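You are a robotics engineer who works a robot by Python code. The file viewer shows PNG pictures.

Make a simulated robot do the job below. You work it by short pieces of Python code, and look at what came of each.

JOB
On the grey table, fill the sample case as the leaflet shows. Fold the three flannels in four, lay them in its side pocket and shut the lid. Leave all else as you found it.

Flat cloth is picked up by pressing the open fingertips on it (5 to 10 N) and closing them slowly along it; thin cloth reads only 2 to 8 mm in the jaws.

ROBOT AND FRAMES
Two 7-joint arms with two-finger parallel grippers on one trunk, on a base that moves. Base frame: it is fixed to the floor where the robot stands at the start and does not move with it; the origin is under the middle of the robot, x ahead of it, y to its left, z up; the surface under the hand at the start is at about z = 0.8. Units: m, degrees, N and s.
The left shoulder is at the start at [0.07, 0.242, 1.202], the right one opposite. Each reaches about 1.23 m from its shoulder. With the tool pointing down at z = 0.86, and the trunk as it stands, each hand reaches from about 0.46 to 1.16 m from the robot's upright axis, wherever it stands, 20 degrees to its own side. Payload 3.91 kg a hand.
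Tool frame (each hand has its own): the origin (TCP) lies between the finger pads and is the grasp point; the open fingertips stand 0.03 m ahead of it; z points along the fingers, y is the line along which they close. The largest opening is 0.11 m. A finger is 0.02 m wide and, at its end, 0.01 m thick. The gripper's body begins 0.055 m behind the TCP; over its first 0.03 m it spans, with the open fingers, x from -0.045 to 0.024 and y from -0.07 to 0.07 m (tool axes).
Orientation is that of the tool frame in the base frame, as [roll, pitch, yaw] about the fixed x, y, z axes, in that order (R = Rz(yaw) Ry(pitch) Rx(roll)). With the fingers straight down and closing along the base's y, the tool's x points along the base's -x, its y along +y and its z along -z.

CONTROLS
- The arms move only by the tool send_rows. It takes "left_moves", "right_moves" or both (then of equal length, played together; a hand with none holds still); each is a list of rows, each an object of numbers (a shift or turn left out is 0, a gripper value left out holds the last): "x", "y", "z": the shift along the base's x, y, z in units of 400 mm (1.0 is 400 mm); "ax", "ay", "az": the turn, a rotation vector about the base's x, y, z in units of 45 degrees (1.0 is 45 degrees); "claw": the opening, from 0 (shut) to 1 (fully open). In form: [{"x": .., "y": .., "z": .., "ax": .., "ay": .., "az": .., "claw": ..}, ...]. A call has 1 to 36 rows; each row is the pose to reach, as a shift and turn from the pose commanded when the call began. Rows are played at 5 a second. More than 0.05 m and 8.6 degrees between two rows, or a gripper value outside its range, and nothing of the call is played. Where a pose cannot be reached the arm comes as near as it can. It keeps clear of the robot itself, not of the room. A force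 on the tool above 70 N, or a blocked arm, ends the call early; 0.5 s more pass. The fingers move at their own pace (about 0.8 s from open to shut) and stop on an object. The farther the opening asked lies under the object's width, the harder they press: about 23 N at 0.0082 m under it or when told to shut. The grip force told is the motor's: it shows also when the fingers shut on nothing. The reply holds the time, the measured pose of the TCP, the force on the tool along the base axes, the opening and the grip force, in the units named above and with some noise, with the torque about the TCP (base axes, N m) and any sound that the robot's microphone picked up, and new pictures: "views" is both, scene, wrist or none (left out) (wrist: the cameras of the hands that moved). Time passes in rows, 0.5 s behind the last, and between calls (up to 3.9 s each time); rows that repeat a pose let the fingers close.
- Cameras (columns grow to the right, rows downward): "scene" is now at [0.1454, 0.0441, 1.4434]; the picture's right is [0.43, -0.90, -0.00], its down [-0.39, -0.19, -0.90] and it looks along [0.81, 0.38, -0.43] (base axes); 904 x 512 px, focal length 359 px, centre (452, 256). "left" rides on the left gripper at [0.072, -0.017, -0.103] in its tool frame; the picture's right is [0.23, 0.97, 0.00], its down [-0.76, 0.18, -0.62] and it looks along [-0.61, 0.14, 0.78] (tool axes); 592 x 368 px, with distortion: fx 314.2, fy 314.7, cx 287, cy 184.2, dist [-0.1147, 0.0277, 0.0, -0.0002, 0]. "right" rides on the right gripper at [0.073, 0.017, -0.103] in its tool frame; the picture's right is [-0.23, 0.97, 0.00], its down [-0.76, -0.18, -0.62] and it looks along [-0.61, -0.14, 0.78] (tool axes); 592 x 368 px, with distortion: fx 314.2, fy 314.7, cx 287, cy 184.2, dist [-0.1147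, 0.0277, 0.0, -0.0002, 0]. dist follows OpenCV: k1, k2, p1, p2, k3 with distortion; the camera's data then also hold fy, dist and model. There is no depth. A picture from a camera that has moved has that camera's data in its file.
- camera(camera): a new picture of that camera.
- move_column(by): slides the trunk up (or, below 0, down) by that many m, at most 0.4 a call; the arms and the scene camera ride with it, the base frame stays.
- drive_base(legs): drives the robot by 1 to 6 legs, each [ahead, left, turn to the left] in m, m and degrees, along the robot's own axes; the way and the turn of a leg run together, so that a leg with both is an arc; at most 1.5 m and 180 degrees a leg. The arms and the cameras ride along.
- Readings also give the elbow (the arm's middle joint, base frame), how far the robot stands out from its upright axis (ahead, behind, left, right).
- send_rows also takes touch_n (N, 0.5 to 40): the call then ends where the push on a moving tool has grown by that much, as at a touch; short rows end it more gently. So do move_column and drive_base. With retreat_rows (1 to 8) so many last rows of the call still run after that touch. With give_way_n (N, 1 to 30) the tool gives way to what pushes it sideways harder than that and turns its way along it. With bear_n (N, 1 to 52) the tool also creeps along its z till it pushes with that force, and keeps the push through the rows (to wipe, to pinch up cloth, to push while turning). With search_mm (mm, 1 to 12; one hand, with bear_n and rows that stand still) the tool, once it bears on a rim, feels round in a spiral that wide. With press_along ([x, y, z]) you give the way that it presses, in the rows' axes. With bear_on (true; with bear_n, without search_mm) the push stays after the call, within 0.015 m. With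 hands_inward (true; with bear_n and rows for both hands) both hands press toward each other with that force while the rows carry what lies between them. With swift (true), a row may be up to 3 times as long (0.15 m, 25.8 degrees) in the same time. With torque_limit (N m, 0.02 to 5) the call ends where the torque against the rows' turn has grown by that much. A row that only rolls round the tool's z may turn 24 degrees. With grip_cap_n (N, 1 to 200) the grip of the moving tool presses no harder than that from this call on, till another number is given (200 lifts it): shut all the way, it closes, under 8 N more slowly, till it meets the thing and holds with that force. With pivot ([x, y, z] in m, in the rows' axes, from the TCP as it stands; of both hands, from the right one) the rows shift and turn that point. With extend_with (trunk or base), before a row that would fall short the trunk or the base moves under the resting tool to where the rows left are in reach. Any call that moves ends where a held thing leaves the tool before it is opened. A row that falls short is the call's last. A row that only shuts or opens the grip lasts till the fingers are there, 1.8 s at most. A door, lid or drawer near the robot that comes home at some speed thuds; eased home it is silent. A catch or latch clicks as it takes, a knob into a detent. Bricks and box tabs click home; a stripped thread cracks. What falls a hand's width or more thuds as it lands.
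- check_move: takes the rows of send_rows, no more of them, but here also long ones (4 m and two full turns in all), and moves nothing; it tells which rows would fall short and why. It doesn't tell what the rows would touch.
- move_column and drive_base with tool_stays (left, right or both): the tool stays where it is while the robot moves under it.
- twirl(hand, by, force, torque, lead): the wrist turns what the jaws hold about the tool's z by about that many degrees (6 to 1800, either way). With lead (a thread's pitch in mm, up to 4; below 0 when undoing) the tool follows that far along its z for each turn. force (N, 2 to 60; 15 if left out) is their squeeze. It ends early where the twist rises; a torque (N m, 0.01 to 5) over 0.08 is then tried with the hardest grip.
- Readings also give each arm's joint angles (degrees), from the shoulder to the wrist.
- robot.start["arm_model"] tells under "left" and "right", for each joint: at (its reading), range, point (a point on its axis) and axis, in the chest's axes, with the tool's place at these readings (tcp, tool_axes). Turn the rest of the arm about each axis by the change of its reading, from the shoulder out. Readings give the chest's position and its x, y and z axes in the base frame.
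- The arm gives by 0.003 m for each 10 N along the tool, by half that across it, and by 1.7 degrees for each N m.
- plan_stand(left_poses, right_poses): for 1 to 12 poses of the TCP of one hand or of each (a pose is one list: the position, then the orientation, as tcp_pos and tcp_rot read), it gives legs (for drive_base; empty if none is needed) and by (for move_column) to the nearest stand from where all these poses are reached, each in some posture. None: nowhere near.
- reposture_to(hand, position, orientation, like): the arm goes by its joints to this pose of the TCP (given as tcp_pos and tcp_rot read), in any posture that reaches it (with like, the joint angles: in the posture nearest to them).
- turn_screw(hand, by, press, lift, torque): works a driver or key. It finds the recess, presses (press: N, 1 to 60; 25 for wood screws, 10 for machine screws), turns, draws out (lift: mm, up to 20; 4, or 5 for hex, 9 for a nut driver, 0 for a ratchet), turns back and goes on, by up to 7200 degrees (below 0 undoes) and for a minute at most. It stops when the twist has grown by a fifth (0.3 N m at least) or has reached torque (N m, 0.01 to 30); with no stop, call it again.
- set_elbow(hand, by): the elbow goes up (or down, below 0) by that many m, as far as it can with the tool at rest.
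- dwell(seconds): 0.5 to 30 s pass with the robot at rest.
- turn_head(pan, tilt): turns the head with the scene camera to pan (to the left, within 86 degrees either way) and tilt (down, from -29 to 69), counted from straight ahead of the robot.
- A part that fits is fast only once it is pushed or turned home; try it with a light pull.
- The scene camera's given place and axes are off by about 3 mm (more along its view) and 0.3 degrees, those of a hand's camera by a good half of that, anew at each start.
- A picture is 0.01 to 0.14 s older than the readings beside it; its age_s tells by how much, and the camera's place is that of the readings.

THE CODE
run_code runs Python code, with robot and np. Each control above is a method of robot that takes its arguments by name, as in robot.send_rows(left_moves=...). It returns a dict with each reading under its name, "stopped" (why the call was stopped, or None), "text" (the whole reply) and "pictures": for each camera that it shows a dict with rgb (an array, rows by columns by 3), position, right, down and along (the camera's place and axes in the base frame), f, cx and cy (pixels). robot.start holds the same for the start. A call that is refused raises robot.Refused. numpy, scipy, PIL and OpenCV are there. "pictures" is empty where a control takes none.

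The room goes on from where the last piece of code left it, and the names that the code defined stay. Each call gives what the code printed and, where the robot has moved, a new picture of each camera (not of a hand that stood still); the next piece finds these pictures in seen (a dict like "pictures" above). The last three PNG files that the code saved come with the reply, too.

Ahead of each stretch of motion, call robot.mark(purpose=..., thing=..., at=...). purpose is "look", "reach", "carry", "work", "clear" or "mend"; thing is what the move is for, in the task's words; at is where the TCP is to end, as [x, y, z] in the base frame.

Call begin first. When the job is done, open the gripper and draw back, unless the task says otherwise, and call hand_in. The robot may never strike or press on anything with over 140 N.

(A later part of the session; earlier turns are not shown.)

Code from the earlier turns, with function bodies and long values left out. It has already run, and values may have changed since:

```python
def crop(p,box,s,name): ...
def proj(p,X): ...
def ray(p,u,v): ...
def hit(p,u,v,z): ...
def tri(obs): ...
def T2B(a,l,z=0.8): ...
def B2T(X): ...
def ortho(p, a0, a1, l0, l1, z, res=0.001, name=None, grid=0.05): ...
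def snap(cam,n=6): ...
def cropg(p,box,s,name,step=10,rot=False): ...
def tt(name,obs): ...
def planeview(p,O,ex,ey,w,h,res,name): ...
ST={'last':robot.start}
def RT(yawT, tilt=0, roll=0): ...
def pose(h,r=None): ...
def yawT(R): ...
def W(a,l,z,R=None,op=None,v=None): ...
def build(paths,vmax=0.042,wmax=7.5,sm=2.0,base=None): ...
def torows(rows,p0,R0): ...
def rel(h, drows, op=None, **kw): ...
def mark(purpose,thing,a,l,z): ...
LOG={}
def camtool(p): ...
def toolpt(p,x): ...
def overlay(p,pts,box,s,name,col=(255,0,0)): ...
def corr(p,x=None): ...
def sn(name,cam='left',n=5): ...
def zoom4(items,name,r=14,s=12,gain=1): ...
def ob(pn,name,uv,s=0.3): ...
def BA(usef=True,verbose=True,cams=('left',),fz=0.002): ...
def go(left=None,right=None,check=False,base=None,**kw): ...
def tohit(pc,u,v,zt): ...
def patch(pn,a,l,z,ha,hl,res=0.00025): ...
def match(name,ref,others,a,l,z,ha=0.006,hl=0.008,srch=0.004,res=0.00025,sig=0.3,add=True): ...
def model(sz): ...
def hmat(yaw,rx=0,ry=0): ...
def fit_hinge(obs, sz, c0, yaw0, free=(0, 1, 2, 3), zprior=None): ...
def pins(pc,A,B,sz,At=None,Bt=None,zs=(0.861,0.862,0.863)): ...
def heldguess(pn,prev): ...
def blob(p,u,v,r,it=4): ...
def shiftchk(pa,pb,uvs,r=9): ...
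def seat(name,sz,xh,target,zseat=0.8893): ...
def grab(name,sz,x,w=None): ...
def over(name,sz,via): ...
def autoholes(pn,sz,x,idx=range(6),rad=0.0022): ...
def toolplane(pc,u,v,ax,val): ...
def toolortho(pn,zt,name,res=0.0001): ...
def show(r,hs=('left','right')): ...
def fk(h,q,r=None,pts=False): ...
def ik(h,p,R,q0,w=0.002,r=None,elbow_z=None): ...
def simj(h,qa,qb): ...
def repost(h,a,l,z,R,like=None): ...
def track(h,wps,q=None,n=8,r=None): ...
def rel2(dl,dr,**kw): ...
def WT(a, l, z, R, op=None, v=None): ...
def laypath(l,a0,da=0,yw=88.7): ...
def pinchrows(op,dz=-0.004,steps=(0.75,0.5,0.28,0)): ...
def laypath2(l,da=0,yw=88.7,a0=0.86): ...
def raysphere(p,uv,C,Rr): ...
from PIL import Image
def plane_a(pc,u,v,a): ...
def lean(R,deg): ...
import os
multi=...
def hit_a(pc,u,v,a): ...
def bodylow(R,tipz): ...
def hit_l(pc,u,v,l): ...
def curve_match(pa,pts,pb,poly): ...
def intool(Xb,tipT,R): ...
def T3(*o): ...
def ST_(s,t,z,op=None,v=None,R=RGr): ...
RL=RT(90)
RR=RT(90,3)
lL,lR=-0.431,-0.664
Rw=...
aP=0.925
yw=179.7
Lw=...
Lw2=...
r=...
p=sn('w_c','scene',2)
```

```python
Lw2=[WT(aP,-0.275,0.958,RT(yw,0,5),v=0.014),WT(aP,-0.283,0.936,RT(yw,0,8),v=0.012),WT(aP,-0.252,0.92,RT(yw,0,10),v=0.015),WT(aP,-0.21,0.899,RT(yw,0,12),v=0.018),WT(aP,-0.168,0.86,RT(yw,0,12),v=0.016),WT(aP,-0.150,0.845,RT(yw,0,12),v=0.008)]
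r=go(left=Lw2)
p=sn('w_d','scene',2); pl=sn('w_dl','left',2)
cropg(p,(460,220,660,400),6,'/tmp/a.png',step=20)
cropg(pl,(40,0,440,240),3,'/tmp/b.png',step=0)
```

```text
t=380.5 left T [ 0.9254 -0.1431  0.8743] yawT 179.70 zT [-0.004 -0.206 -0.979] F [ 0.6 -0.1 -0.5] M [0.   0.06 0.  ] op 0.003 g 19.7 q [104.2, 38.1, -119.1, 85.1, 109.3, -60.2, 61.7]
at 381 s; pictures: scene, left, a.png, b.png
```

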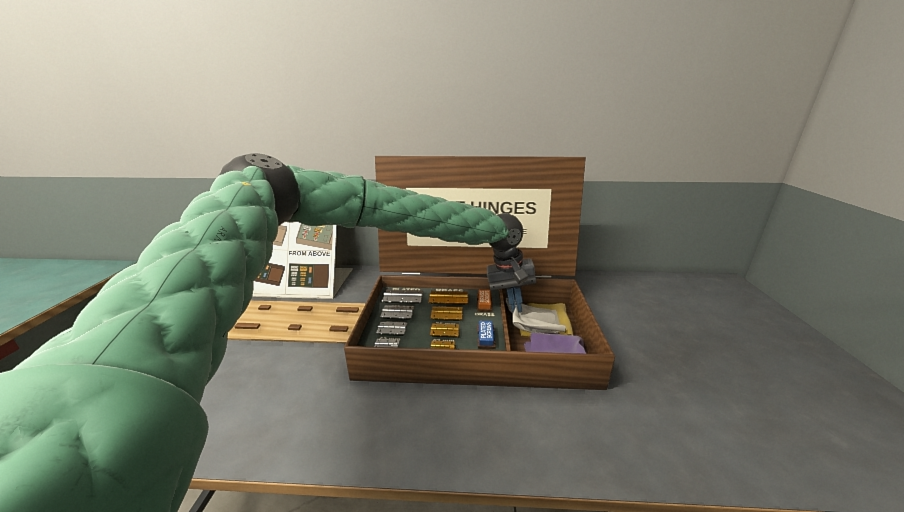

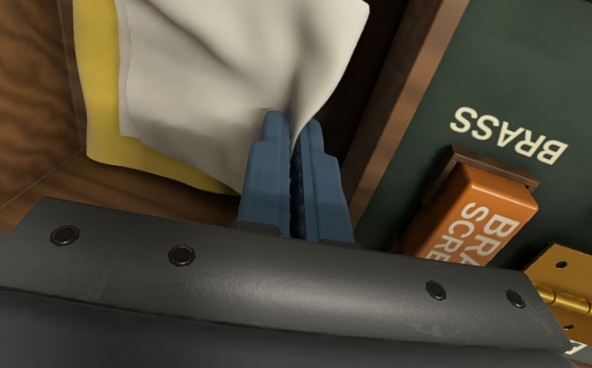

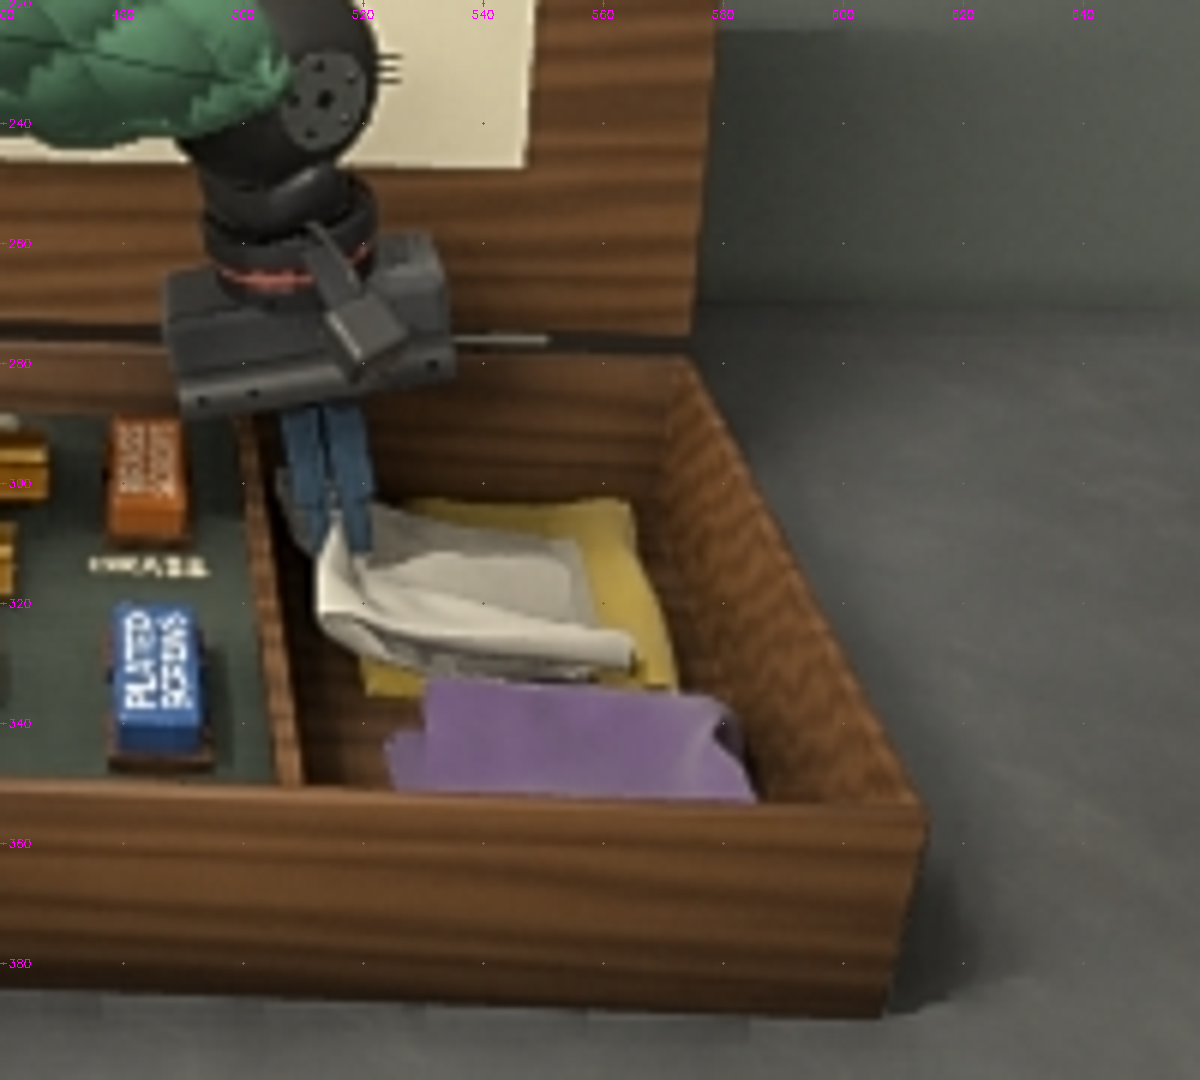

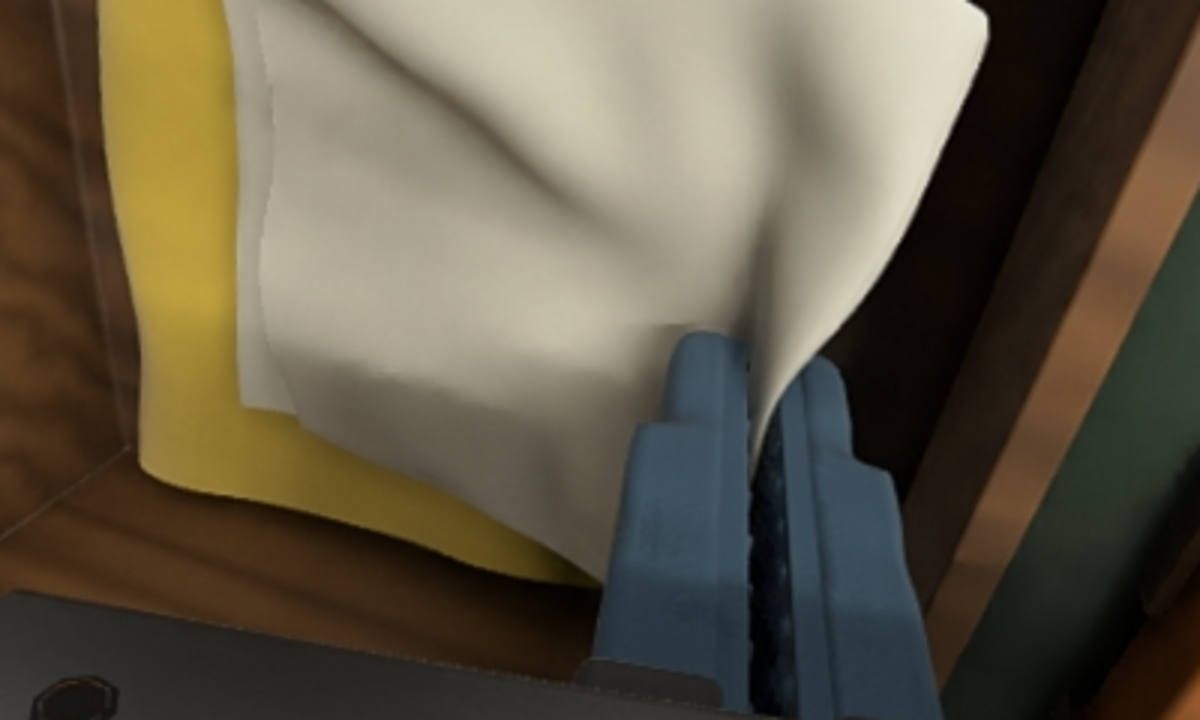

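```python
r=rel('left',[(0,0.001,-0.005),(0,0.001,-0.008),(0,0.001,-0.008,0.02),(0,0.001,-0.007,0.02)])
mark('clear','white flannel: let go',0.86,-0.19,1.0)
r=go(left=[WT(aP,-0.143,0.866,RT(yw,0,11),0.02,v=0.012),WT(aP-0.005,-0.145,0.905,RT(yw,0,6),0.02,v=0.02),W(0.86,-0.19,1.0,RT(yw),0.09,v=0.03)])
p=sn('w_e','scene',3); pl=sn('w_el','left',3)
cropg(p,(460,220,660,400),6,'/tmp/a.png',step=20)
multi((pl,),0.75,1.05,-0.34,-0.08,0.828,0.0003,'/tmp/b.png')
```

```text
t=381.8 left T [ 0.9248 -0.1428  0.8676] yawT 179.70 zT [-0.004 -0.204 -0.979] F [ 0.6 -0.5 -0.2] M [ 0.04  0.07 -0.02] op 0.02 g 0.1 q [103.7, 38.1, -119.0, 85.1, 108.9, -60.0, 61.8]
t=384.2 left T [ 0.8598 -0.19    1.0003] yawT 179.70 zT [ 0.002  0.002 -1.   ] F [ 0.5 -0.2  0. ] M [0.01 0.06 0.01] op 0.0902 g 0.1 q [115.0, 31.7, -120.0, 89.3, 111.5, -74.7, 71.3]
at 384 s; pictures: scene, left, a.png, b.png
```

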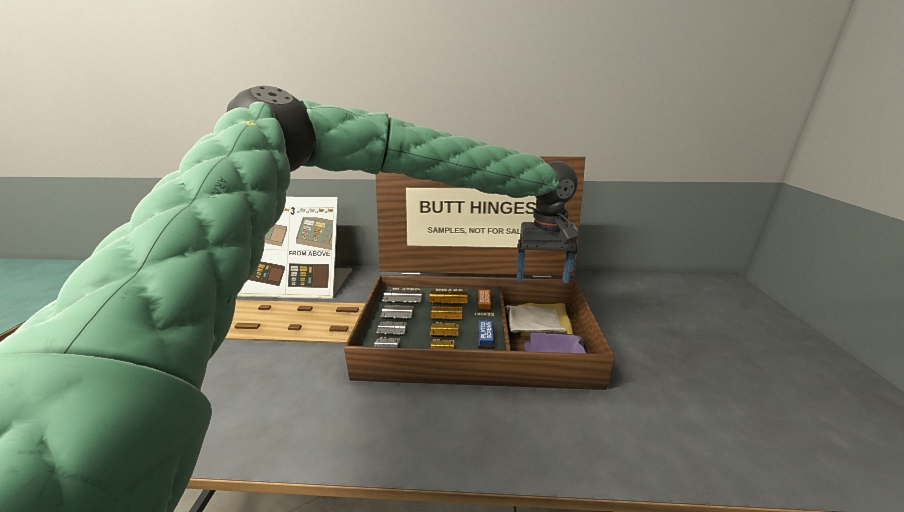

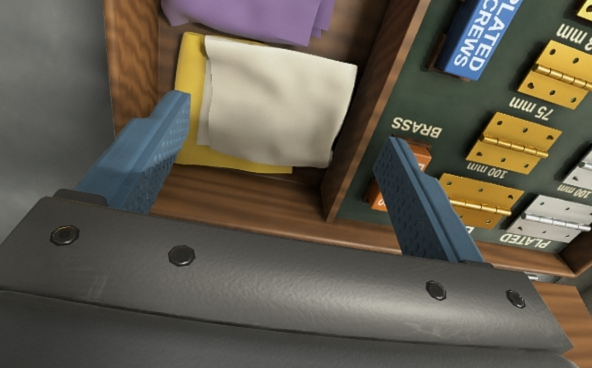

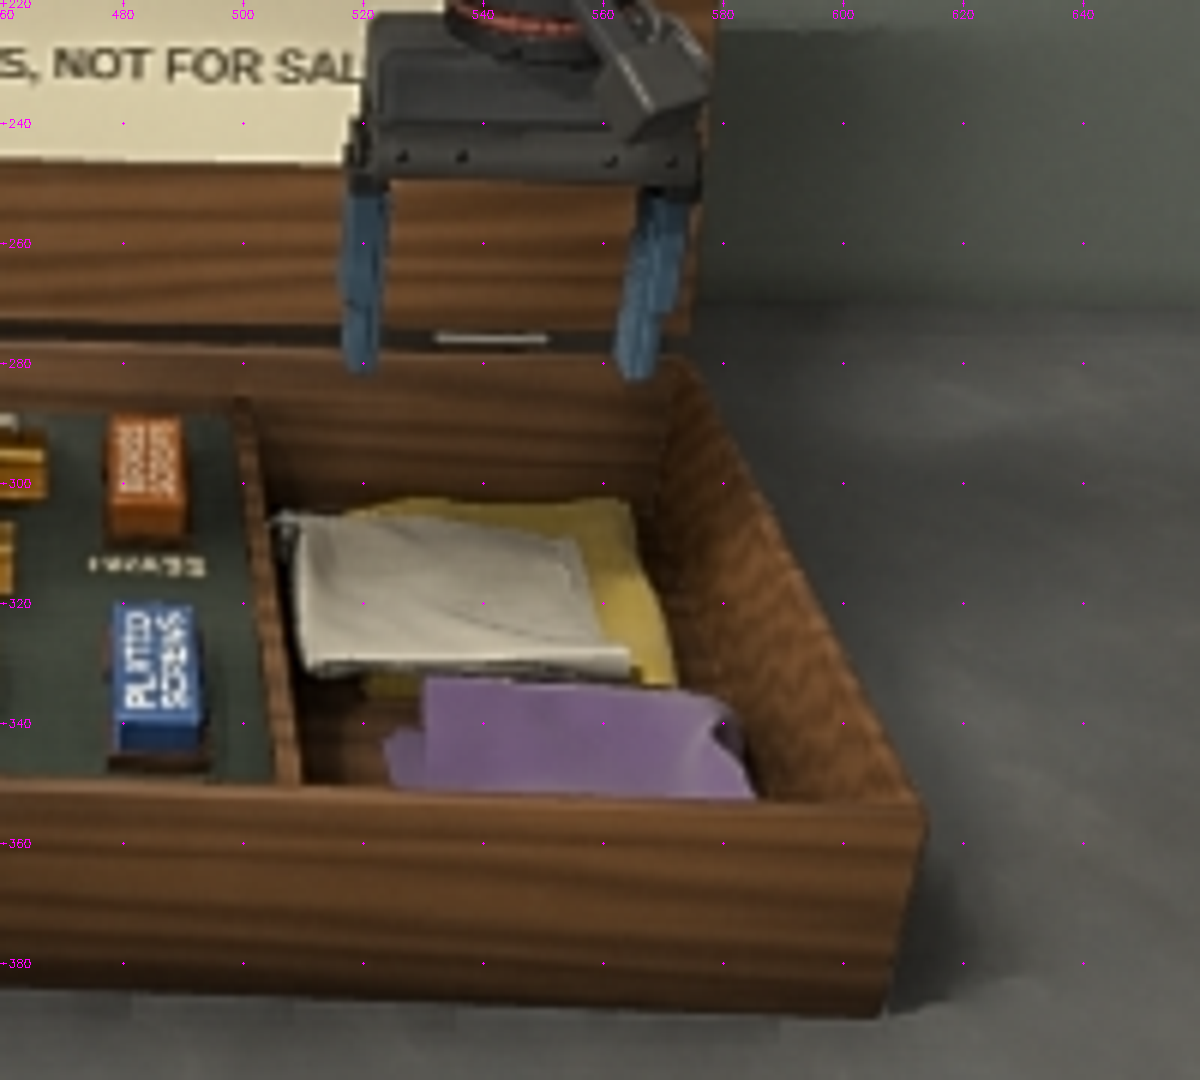

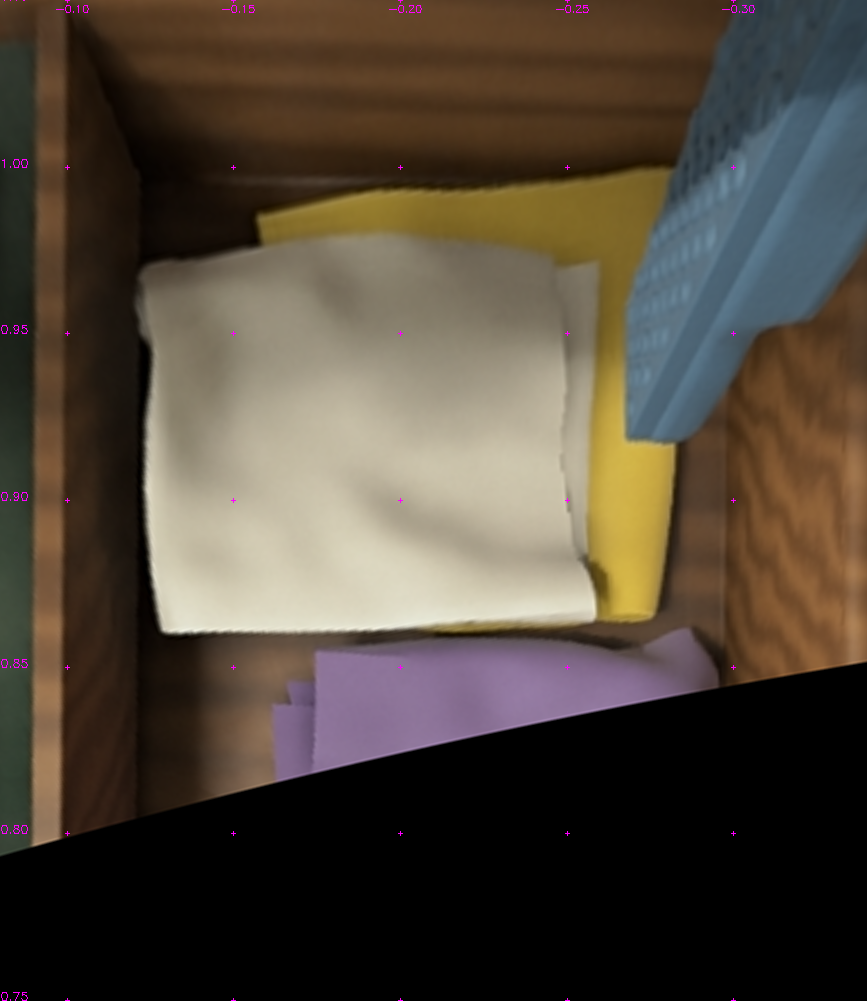

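```python
ps=LOG['w_s2']; pc=corr(ps)
cropg(ps,(195,190,345,300),8,'/tmp/a.png',step=0)
cropg(ps,(340,265,620,395),5,'/tmp/b.png',step=0)
# which stored pictures see the lid's top corners or hinge ends?
pts={'TL':T2B(1.095,0.227,1.2),'TR':T2B(1.095,-0.313,1.2),'HL':T2B(1.027,0.227,0.891),'HR':T2B(1.027,-0.313,0.891)}
for k,p in LOG.items():
    if p.get('cam')=='scene': continue
    try: q=corr(p)
    except Exception: q=p
    s=''
    for n,X in pts.items():
        d=X-np.array(q['position']); zz=d@q['along']
        if zz<0.02 or np.hypot(d@q['right'],d@q['down'])>1.3*zz: continue
        uv=proj(q,X)
        if 0<uv[0]<592 and 0<uv[1]<225: s+=f' {n}{np.round(uv)} d={np.linalg.norm(d):.2f}'
    if s: print(k,np.round(B2T(np.array(p['position'])),2),s)
```

```text
L0 [0.78 0.36 1.36]  HL[231. 137.] d=0.54
R0 [ 0.61 -0.26  1.31]  HR[398. 199.] d=0.59
p100_set [0.94 0.22 0.99]  HL[582.   8.] d=0.13
y_l8 [ 0.86 -0.28  1.09]  HR[219. 179.] d=0.25
p_l3 [ 0.86 -0.32  1.07]  HR[592.  20.] d=0.24
p_l10 [ 0.61 -0.46  1.33]  HR[114. 173.] d=0.62
p_l13 [ 0.76 -0.49  1.22]  HR[131. 174.] d=0.45
w_l6 [ 0.6  -0.31  1.33]  HR[546.  36.] d=0.61
w_cl [ 0.85 -0.26  1.11]  HR[185. 172.] d=0.28
w_el [ 0.79 -0.21  1.1 ]  HR[124. 217.] d=0.33
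at 384 s; pictures: a.png, b.png
```

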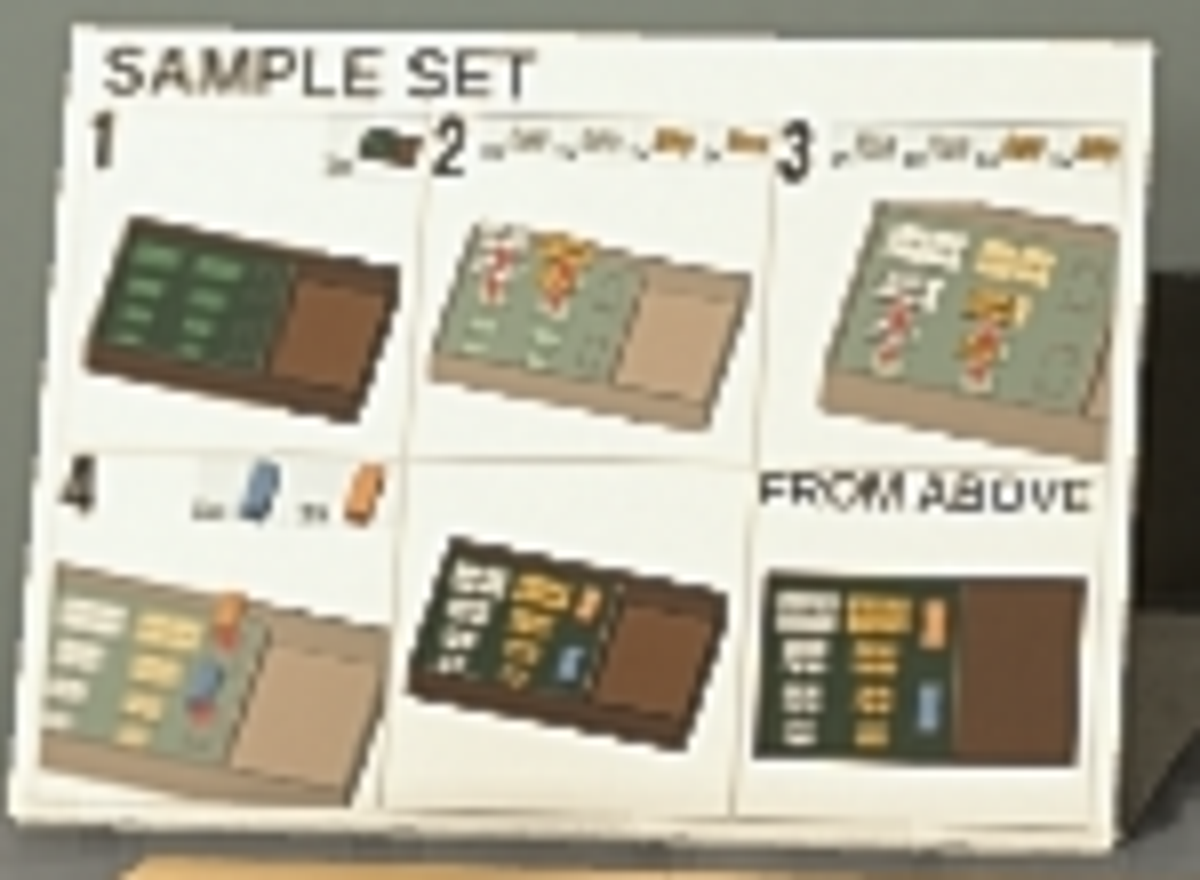

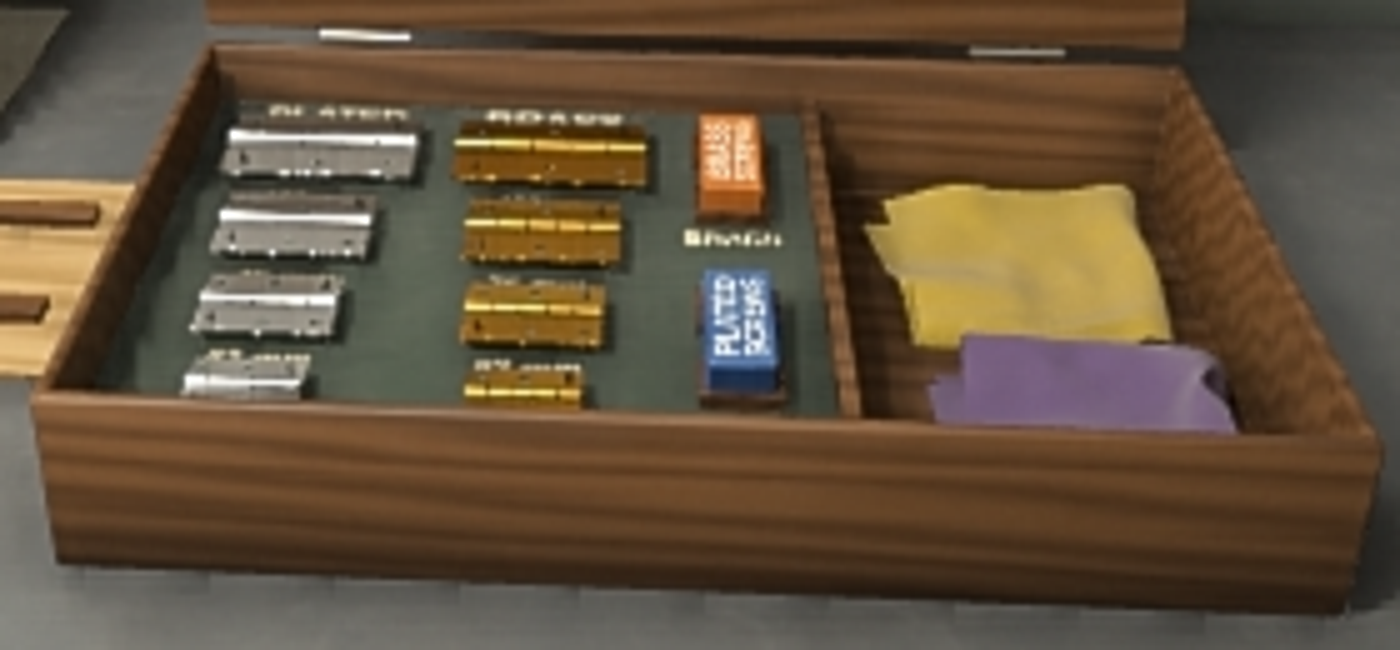

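```python
def cr(k,box,s):
    cropg(LOG[k],box,s,'/tmp/_c.png',step=10); im=Image.open('/tmp/_c.png').copy(); os.remove('/tmp/_c.png'); return im
ims=[cr('p_l13',(90,140,190,215),7),cr('w_cl',(150,135,250,210),7),cr('w_l6',(480,0,580,75),7),cr('p_l10',(70,130,170,205),7)]
W_=Image.new('RGB',(1400,1050))
for i,im in enumerate(ims): W_.paste(im,((i%2)*700,(i//2)*525))
W_.save('/tmp/a.png')
ims=[cr('L0',(170,100,270,175),7),cr('R0',(350,160,450,235),7),cr('p_l3',(492,0,592,75),7),cr('p100_set',(492,0,592,75),7)]
W_=Image.new('RGB',(1400,1050))
for i,im in enumerate(ims): W_.paste(im,((i%2)*700,(i//2)*525))
W_.save('/tmp/b.png')
ims=[cr('w_s2',(360,140,410,177),14),cr('w_s2',(560,140,610,177),14),cr('w_s2',(365,255,415,292),14),cr('w_s2',(545,255,595,292),14)]
W_=Image.new('RGB',(1400,1050))
for i,im in enumerate(ims): W_.paste(im,((i%2)*700,(i//2)*525))
W_.save('/tmp/c.png')
```

```text
at 384 s; pictures: a.png, b.png, c.png
```

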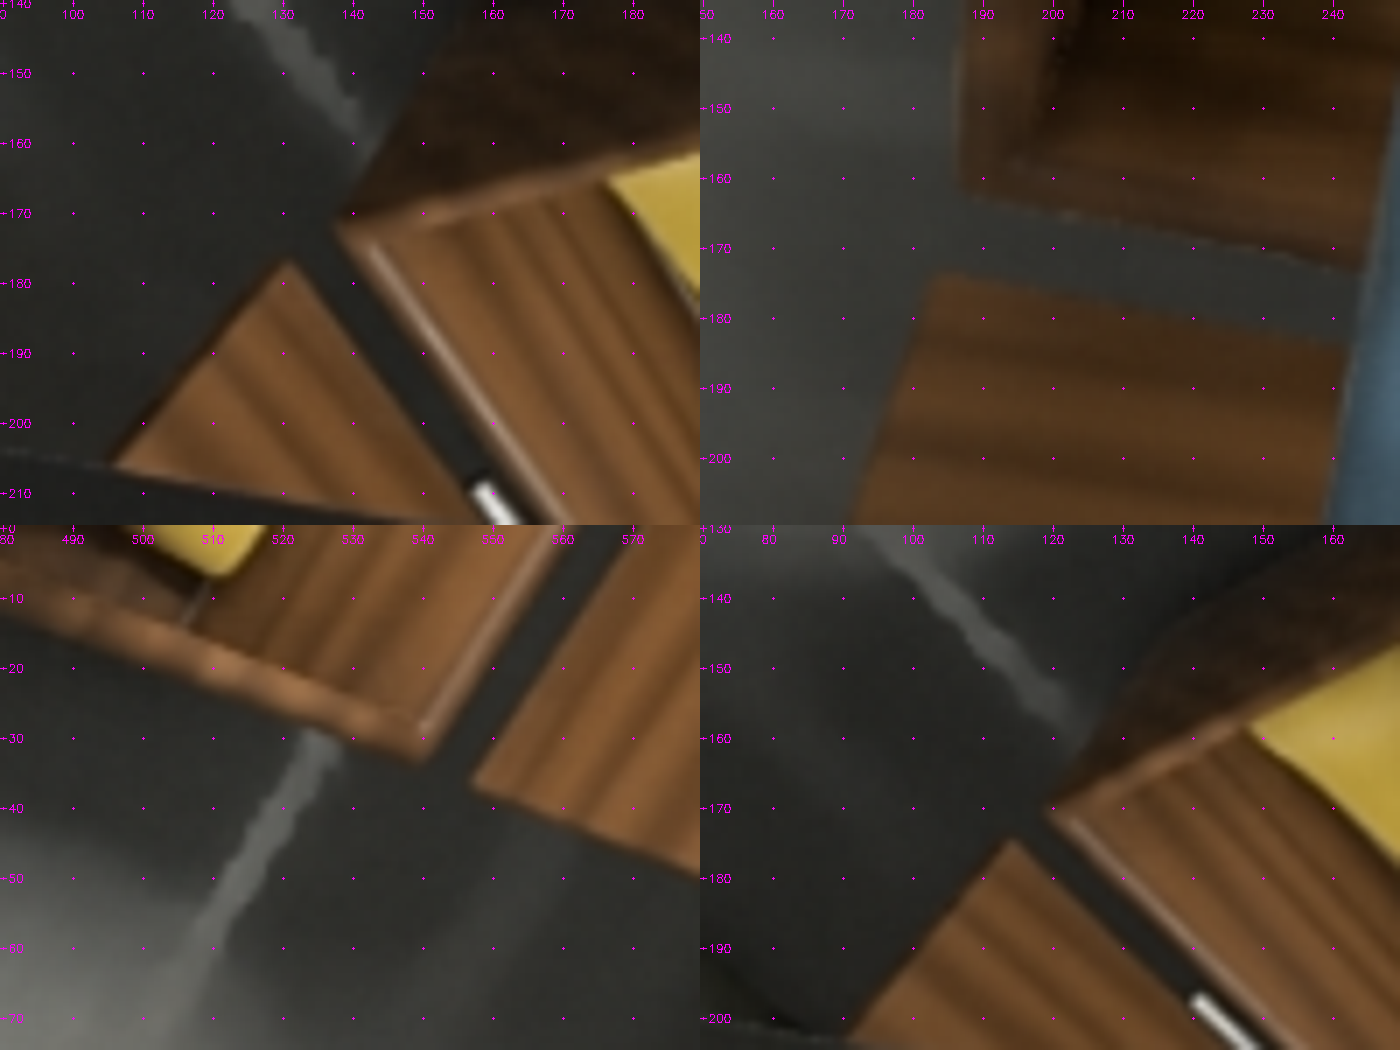

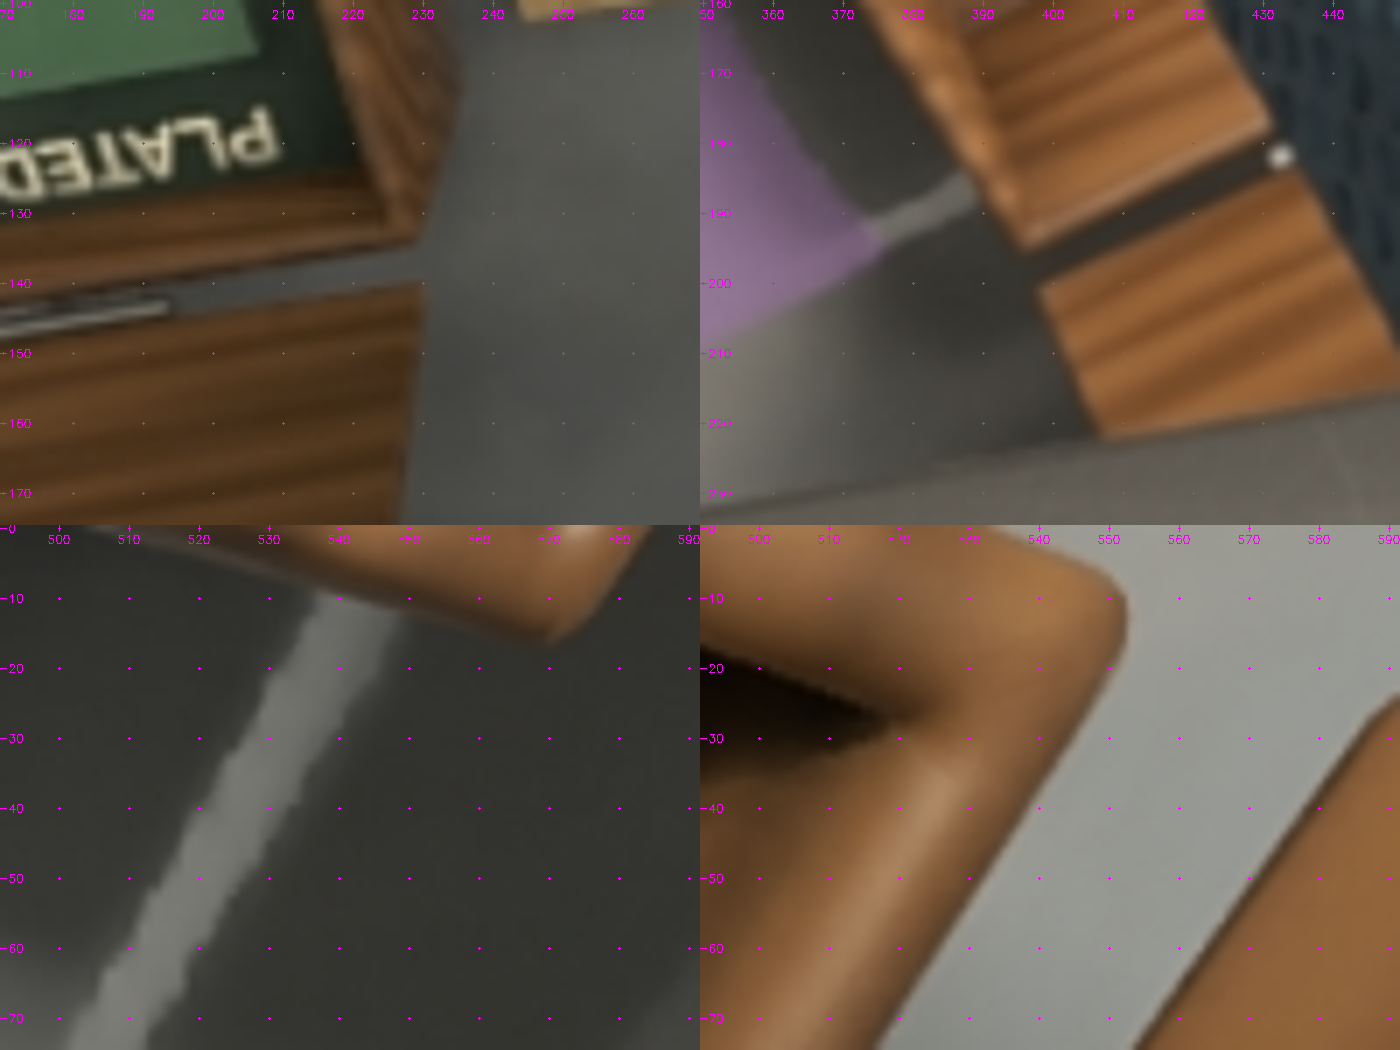

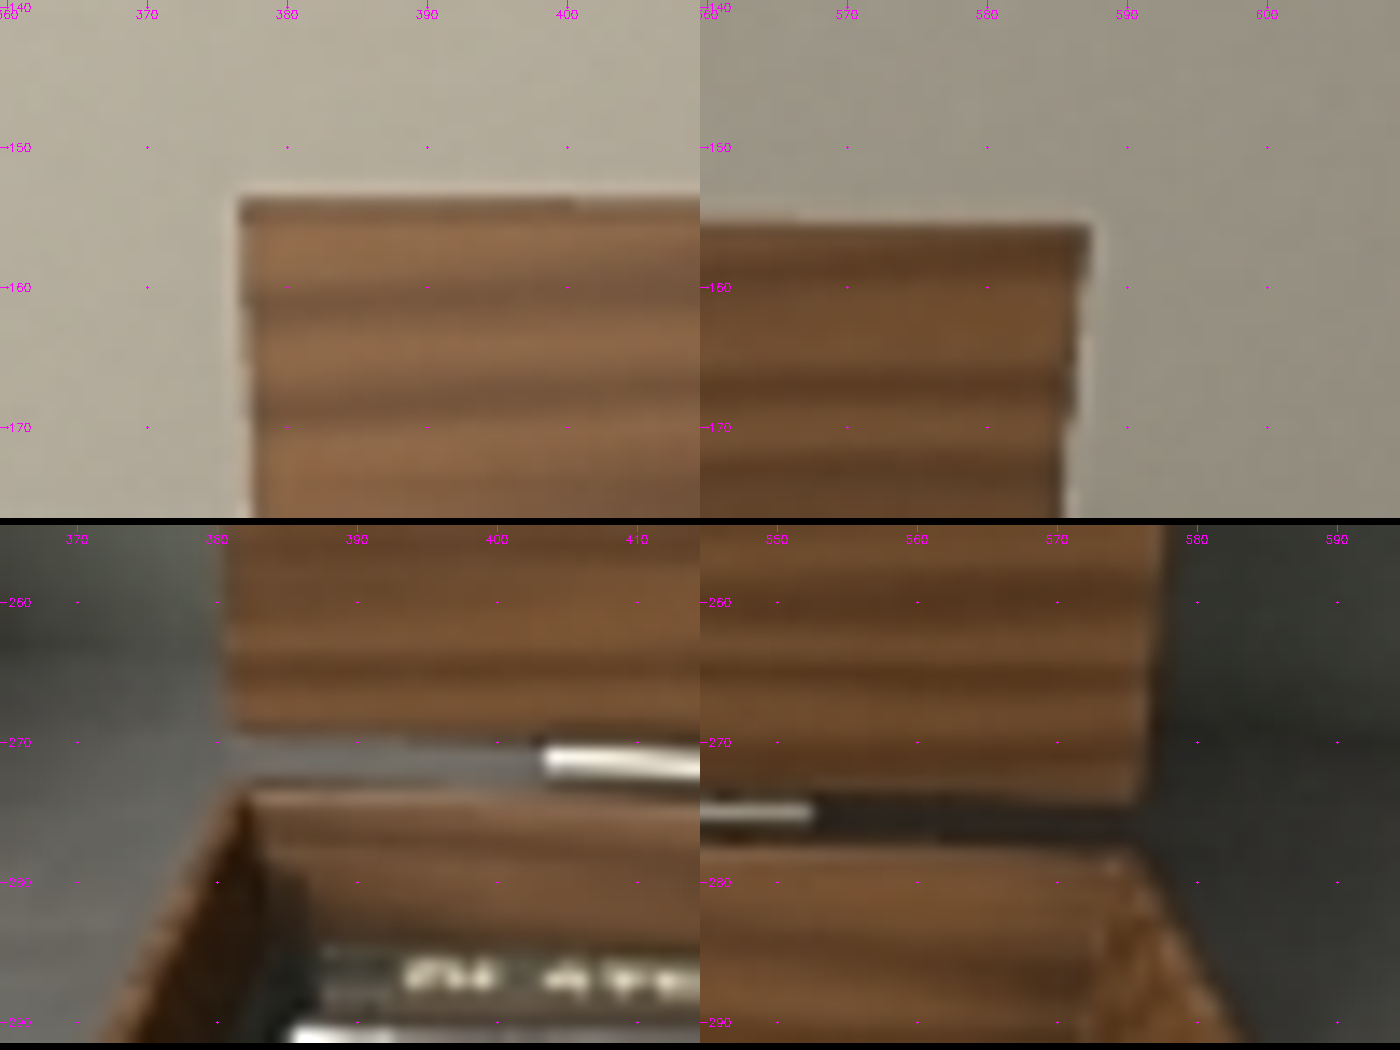

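```python
C={k:corr(LOG[k]) for k in ('p_l13','w_cl','w_l6','p_l10','L0','w_s2','w_el','y_l8','p100_set')}
def T4(nm,*o):
    X,e=tri([(C[k],u,v) for k,u,v in o]); print(nm,np.round(B2T(X),4),e); return B2T(X)
lb=T4('lid bottom R',('p_l13',131,176.5),('w_cl',183,173),('w_l6',546.5,36.3),('p_l10',114,174),('w_s2',575.7,274.3))
cb=T4('case back R',('p_l13',137,172),('w_cl',186,162),('w_l6',540,33.5),('p_l10',118.5,169.5),('w_s2',575.5,277.3))
hb=T4('barrel R end',('p_l13',158,209),('p_l10',140.5,197),('w_s2',552.7,275))
ll=T4('lid bottom L',('L0',230.5,140),('w_s2',381,269.3))
hl=T4('barrel L end',('L0',193.5,143.5),('w_s2',403.3,271))
for k,uv in (('p_l13',(105.5,206)),('p_l10',(91.5,203))):
    q=hit_l(C[k],*uv,lb[1]); d=q-lb; print(k,np.round(q,4),'lean',np.degrees(np.arctan2(d[0],d[2])))
for k,uv in (('p_l13',(129,176.3)),('p_l13',(104.3,204))):
    q=hit_l(C[k],*uv,lb[1]); print('outer edge',np.round(q,4))
print('TR',hit_l(C['w_s2'],587.5,155.5,lb[1]),'TL',hit_l(C['w_s2'],376.5,153.7,ll[1]))
for ln in (10,12,14,15):
    for L in (0.305,0.31,0.315):
        a_,z_=lb[0]+L*np.sin(np.radians(ln)),lb[2]+L*np.cos(np.radians(ln))
        print(ln,L,np.round(proj(C['w_s2'],T2B(a_,lb[1],z_)),1),np.round(proj(C['w_s2'],T2B(a_,ll[1],z_)),1))
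print(np.round(proj(C['w_s2'],T2B(*lb)),1),np.round(proj(C['w_s2'],T2B(*ll)),1))
```

```text
lid bottom R [ 1.0246 -0.3125  0.896 ] [array([-0.1, -0.4]), array([1.5, 0. ]), array([1.1, 0.1]), array([0.3, 0. ]), array([0.6, 0.2])]
case back R [ 1.0185 -0.3122  0.8884] [array([ 0. , -0.3]), array([1.4, 0. ]), array([1.1, 0.2]), array([0. , 0.8]), array([0.9, 0.7])]
barrel R end [ 1.023  -0.2488  0.8935] [array([-0. , -0.2]), array([0. , 0.2]), array([0., 0.])]
lid bottom L [1.0281 0.2267 0.8972] [array([ 0.2, -0.2]), array([ 0.1, -0.1])]
barrel L end [1.0239 0.1626 0.8961] [array([ 0.4, -0.5]), array([ 0.3, -0.3])]
p_l13 [ 1.037  -0.3125  0.9498] lean 13.027414484649055
p_l10 [ 1.0356 -0.3125  0.9665] lean 8.865380696346824
outer edge [ 1.0281 -0.3125  0.8952]
outer edge [ 1.0415 -0.3125  0.9448]
TR [ 1.0899 -0.3125  1.2023] TL [1.0914 0.2267 1.2025]
10 0.305 [588.6 158.8] [375.4 157.1]
10 0.31 [588.8 156.7] [375.3 155.1]
10 0.315 [589.  154.7] [375.2 153.1]
12 0.305 [587.2 158.8] [376.5 157.2]
12 0.31 [587.4 156.8] [376.4 155.2]
12 0.315 [587.6 154.7] [376.3 153.2]
14 0.305 [585.9 159. ] [377.5 157.4]
14 0.31 [586. 157.] [377.4 155.4]
14 0.315 [586.2 155. ] [377.4 153.4]
15 0.305 [585.2 159.2] [378.  157.5]
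15 0.31 [585.4 157.2] [378.  155.6]
15 0.315 [585.5 155.2] [377.9 153.6]
[576.3 274.5] [381.1 269.2]
at 384 s; pictures: none, as the robot has not moved
```

```python
HA,HZ,RE=1.024,0.891,0.318; lH=-0.02
def Rl(th): return lean(RT(90),-th)
def lidE(phi): return np.array([HA-RE*np.cos(np.radians(phi)),HZ+RE*np.sin(np.radians(phi))])
def lidtip(phi,th,d,yE):
    # fingertips' centre such that the lid's inner front edge is d inside the jaws and at yE across them
    z=np.array([np.sin(np.radians(th)),-np.cos(np.radians(th))]); y=np.array([np.cos(np.radians(th)),np.sin(np.radians(th))])
    return lidE(phi)+d*z-yE*y
def LW(phi,th,d,yE,op,v):
    q=lidtip(phi,th,d,yE); return WT(q[0],lH,q[1],Rl(th),op,v)
print(lidE(102),B2T(Rl(20).apply([0,1,0])),B2T(Rl(20).apply([0,0,1])))
App=[W(0.88,-0.13,1.12,lean(RT(150),-10),0.07,v=0.04),WT(0.99,-0.05,1.25,lean(RT(108),-20),0.05,v=0.04),LW(102,20,-0.035,0.003,0.04,0.02)]
Ins=[LW(102,20,0.02,0.003,0.04,0.012)]
Arc=[LW(ph,20+(102-ph)*30/102,0.02,0,0.025,0.02) for ph in (90,75,60,45,30,15,5)]
track('left',App+Ins+Arc); go(left=App+Ins+Arc,check=True)
```

```text
[1.0901 1.2021] [ 0.9397 -0.      0.342 ] [ 0.342   0.     -0.9397]
left [ 0.88 -0.13  1.12] yaw 150 [ 122.   38. -118.   91.  105.  -79.   40.] err 0.0 elbowT [0.6331 0.3202 1.3534]
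left [ 0.9797 -0.05    1.2782] yaw 107 [ 127.   39. -114.   77.  101.  -85.  -16.] err 0.0 elbowT [0.6114 0.3414 1.3833]
left [ 1.0651 -0.02    1.2621] yaw 90 [ 122.   37. -114.   64.  100.  -84.  -44.] err 0.0 elbowT [0.6334 0.3106 1.3581]
left [ 1.0839 -0.02    1.2104] yaw 90 [ 119.   37. -114.   63.   99.  -80.  -44.] err 0.0 elbowT [0.6443 0.3076 1.3354]
left [ 1.02   -0.02    1.2182] yaw 90 [ 123.   42. -115.   78.   95.  -79.  -35.] err 0.0 elbowT [0.6214 0.3604 1.351 ]
left [ 0.937 -0.02   1.207] yaw 90 [ 127.   47. -117.   94.   89.  -78.  -24.] err 0.0 elbowT [0.5962 0.4123 1.3567]
left [ 0.8596 -0.02    1.1748] yaw 90 [ 130.   51. -118.  108.   82.  -78.  -13.] err 0.0 elbowT [0.5795 0.4474 1.3514]
left [ 0.7932 -0.02    1.1239] yaw 90 [ 129.   53. -120.  120.   74.  -78.   -1.] err 0.0 elbowT [0.5745 0.4654 1.339 ]
left [ 0.742  -0.02    1.0575] yaw 90 [ 126.   54. -123.  130.   63.  -79.   10.] err 0.0 elbowT [0.5837 0.465  1.3201]
left [ 0.7097 -0.02    0.9803] yaw 90 [ 120.   52. -127.  135.   49.  -81.   21.] err 0.0 elbowT [0.6062 0.4468 1.2913]
left [ 0.6997 -0.02    0.9253] yaw 90 [ 115.   50. -129.  136.   40.  -83.   27.] err 0.0 elbowT [0.6249 0.4277 1.2647]
49 rows every row is in reach
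at 384 s; pictures: scene
```

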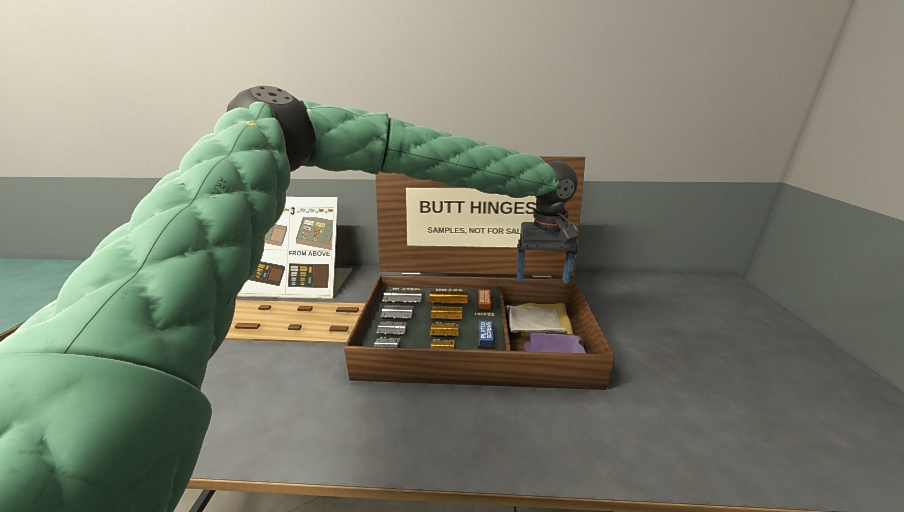

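```python
mark('reach','lid: its top edge',1.084,lH,1.21)
r=go(left=App)
p=sn('lid_s0','scene',3); pl=sn('lid_l0','left',3)
cropg(pl,(140,0,460,240),4,'/tmp/a.png',step=20)
cropg(p,(400,60,540,190),7,'/tmp/b.png',step=20)
pc=corr(pl)
for l_ in (0.05,0.0,-0.02,-0.05,-0.1): print(l_,proj(pc,T2B(1.090,l_,1.202)),proj(pc,T2B(1.096,l_,1.2008)))
```

```text
t=388.0 left T [ 1.0656 -0.02    1.2624] yawT 90.10 zT [ 0.339 -0.001 -0.941] F [ 0.6 -0.6  0.1] M [0.06 0.07 0.03] op 0.0403 g 0.2 q [122.4, 37.3, -112.6, 65.4, 99.1, -84.7, -42.9]
0.05 [330.3722 -40.4345] [340.6374 -37.3802]
0.0 [301.766   66.8737] [311.0862  67.289 ]
-0.02 [292.5804 101.6471] [301.5053 101.3729]
-0.05 [280.7878 146.5455] [289.1281 145.5269]
-0.1 [265.3717 205.6884] [272.807  203.9667]
at 388 s; pictures: scene, left, a.png, b.png
```

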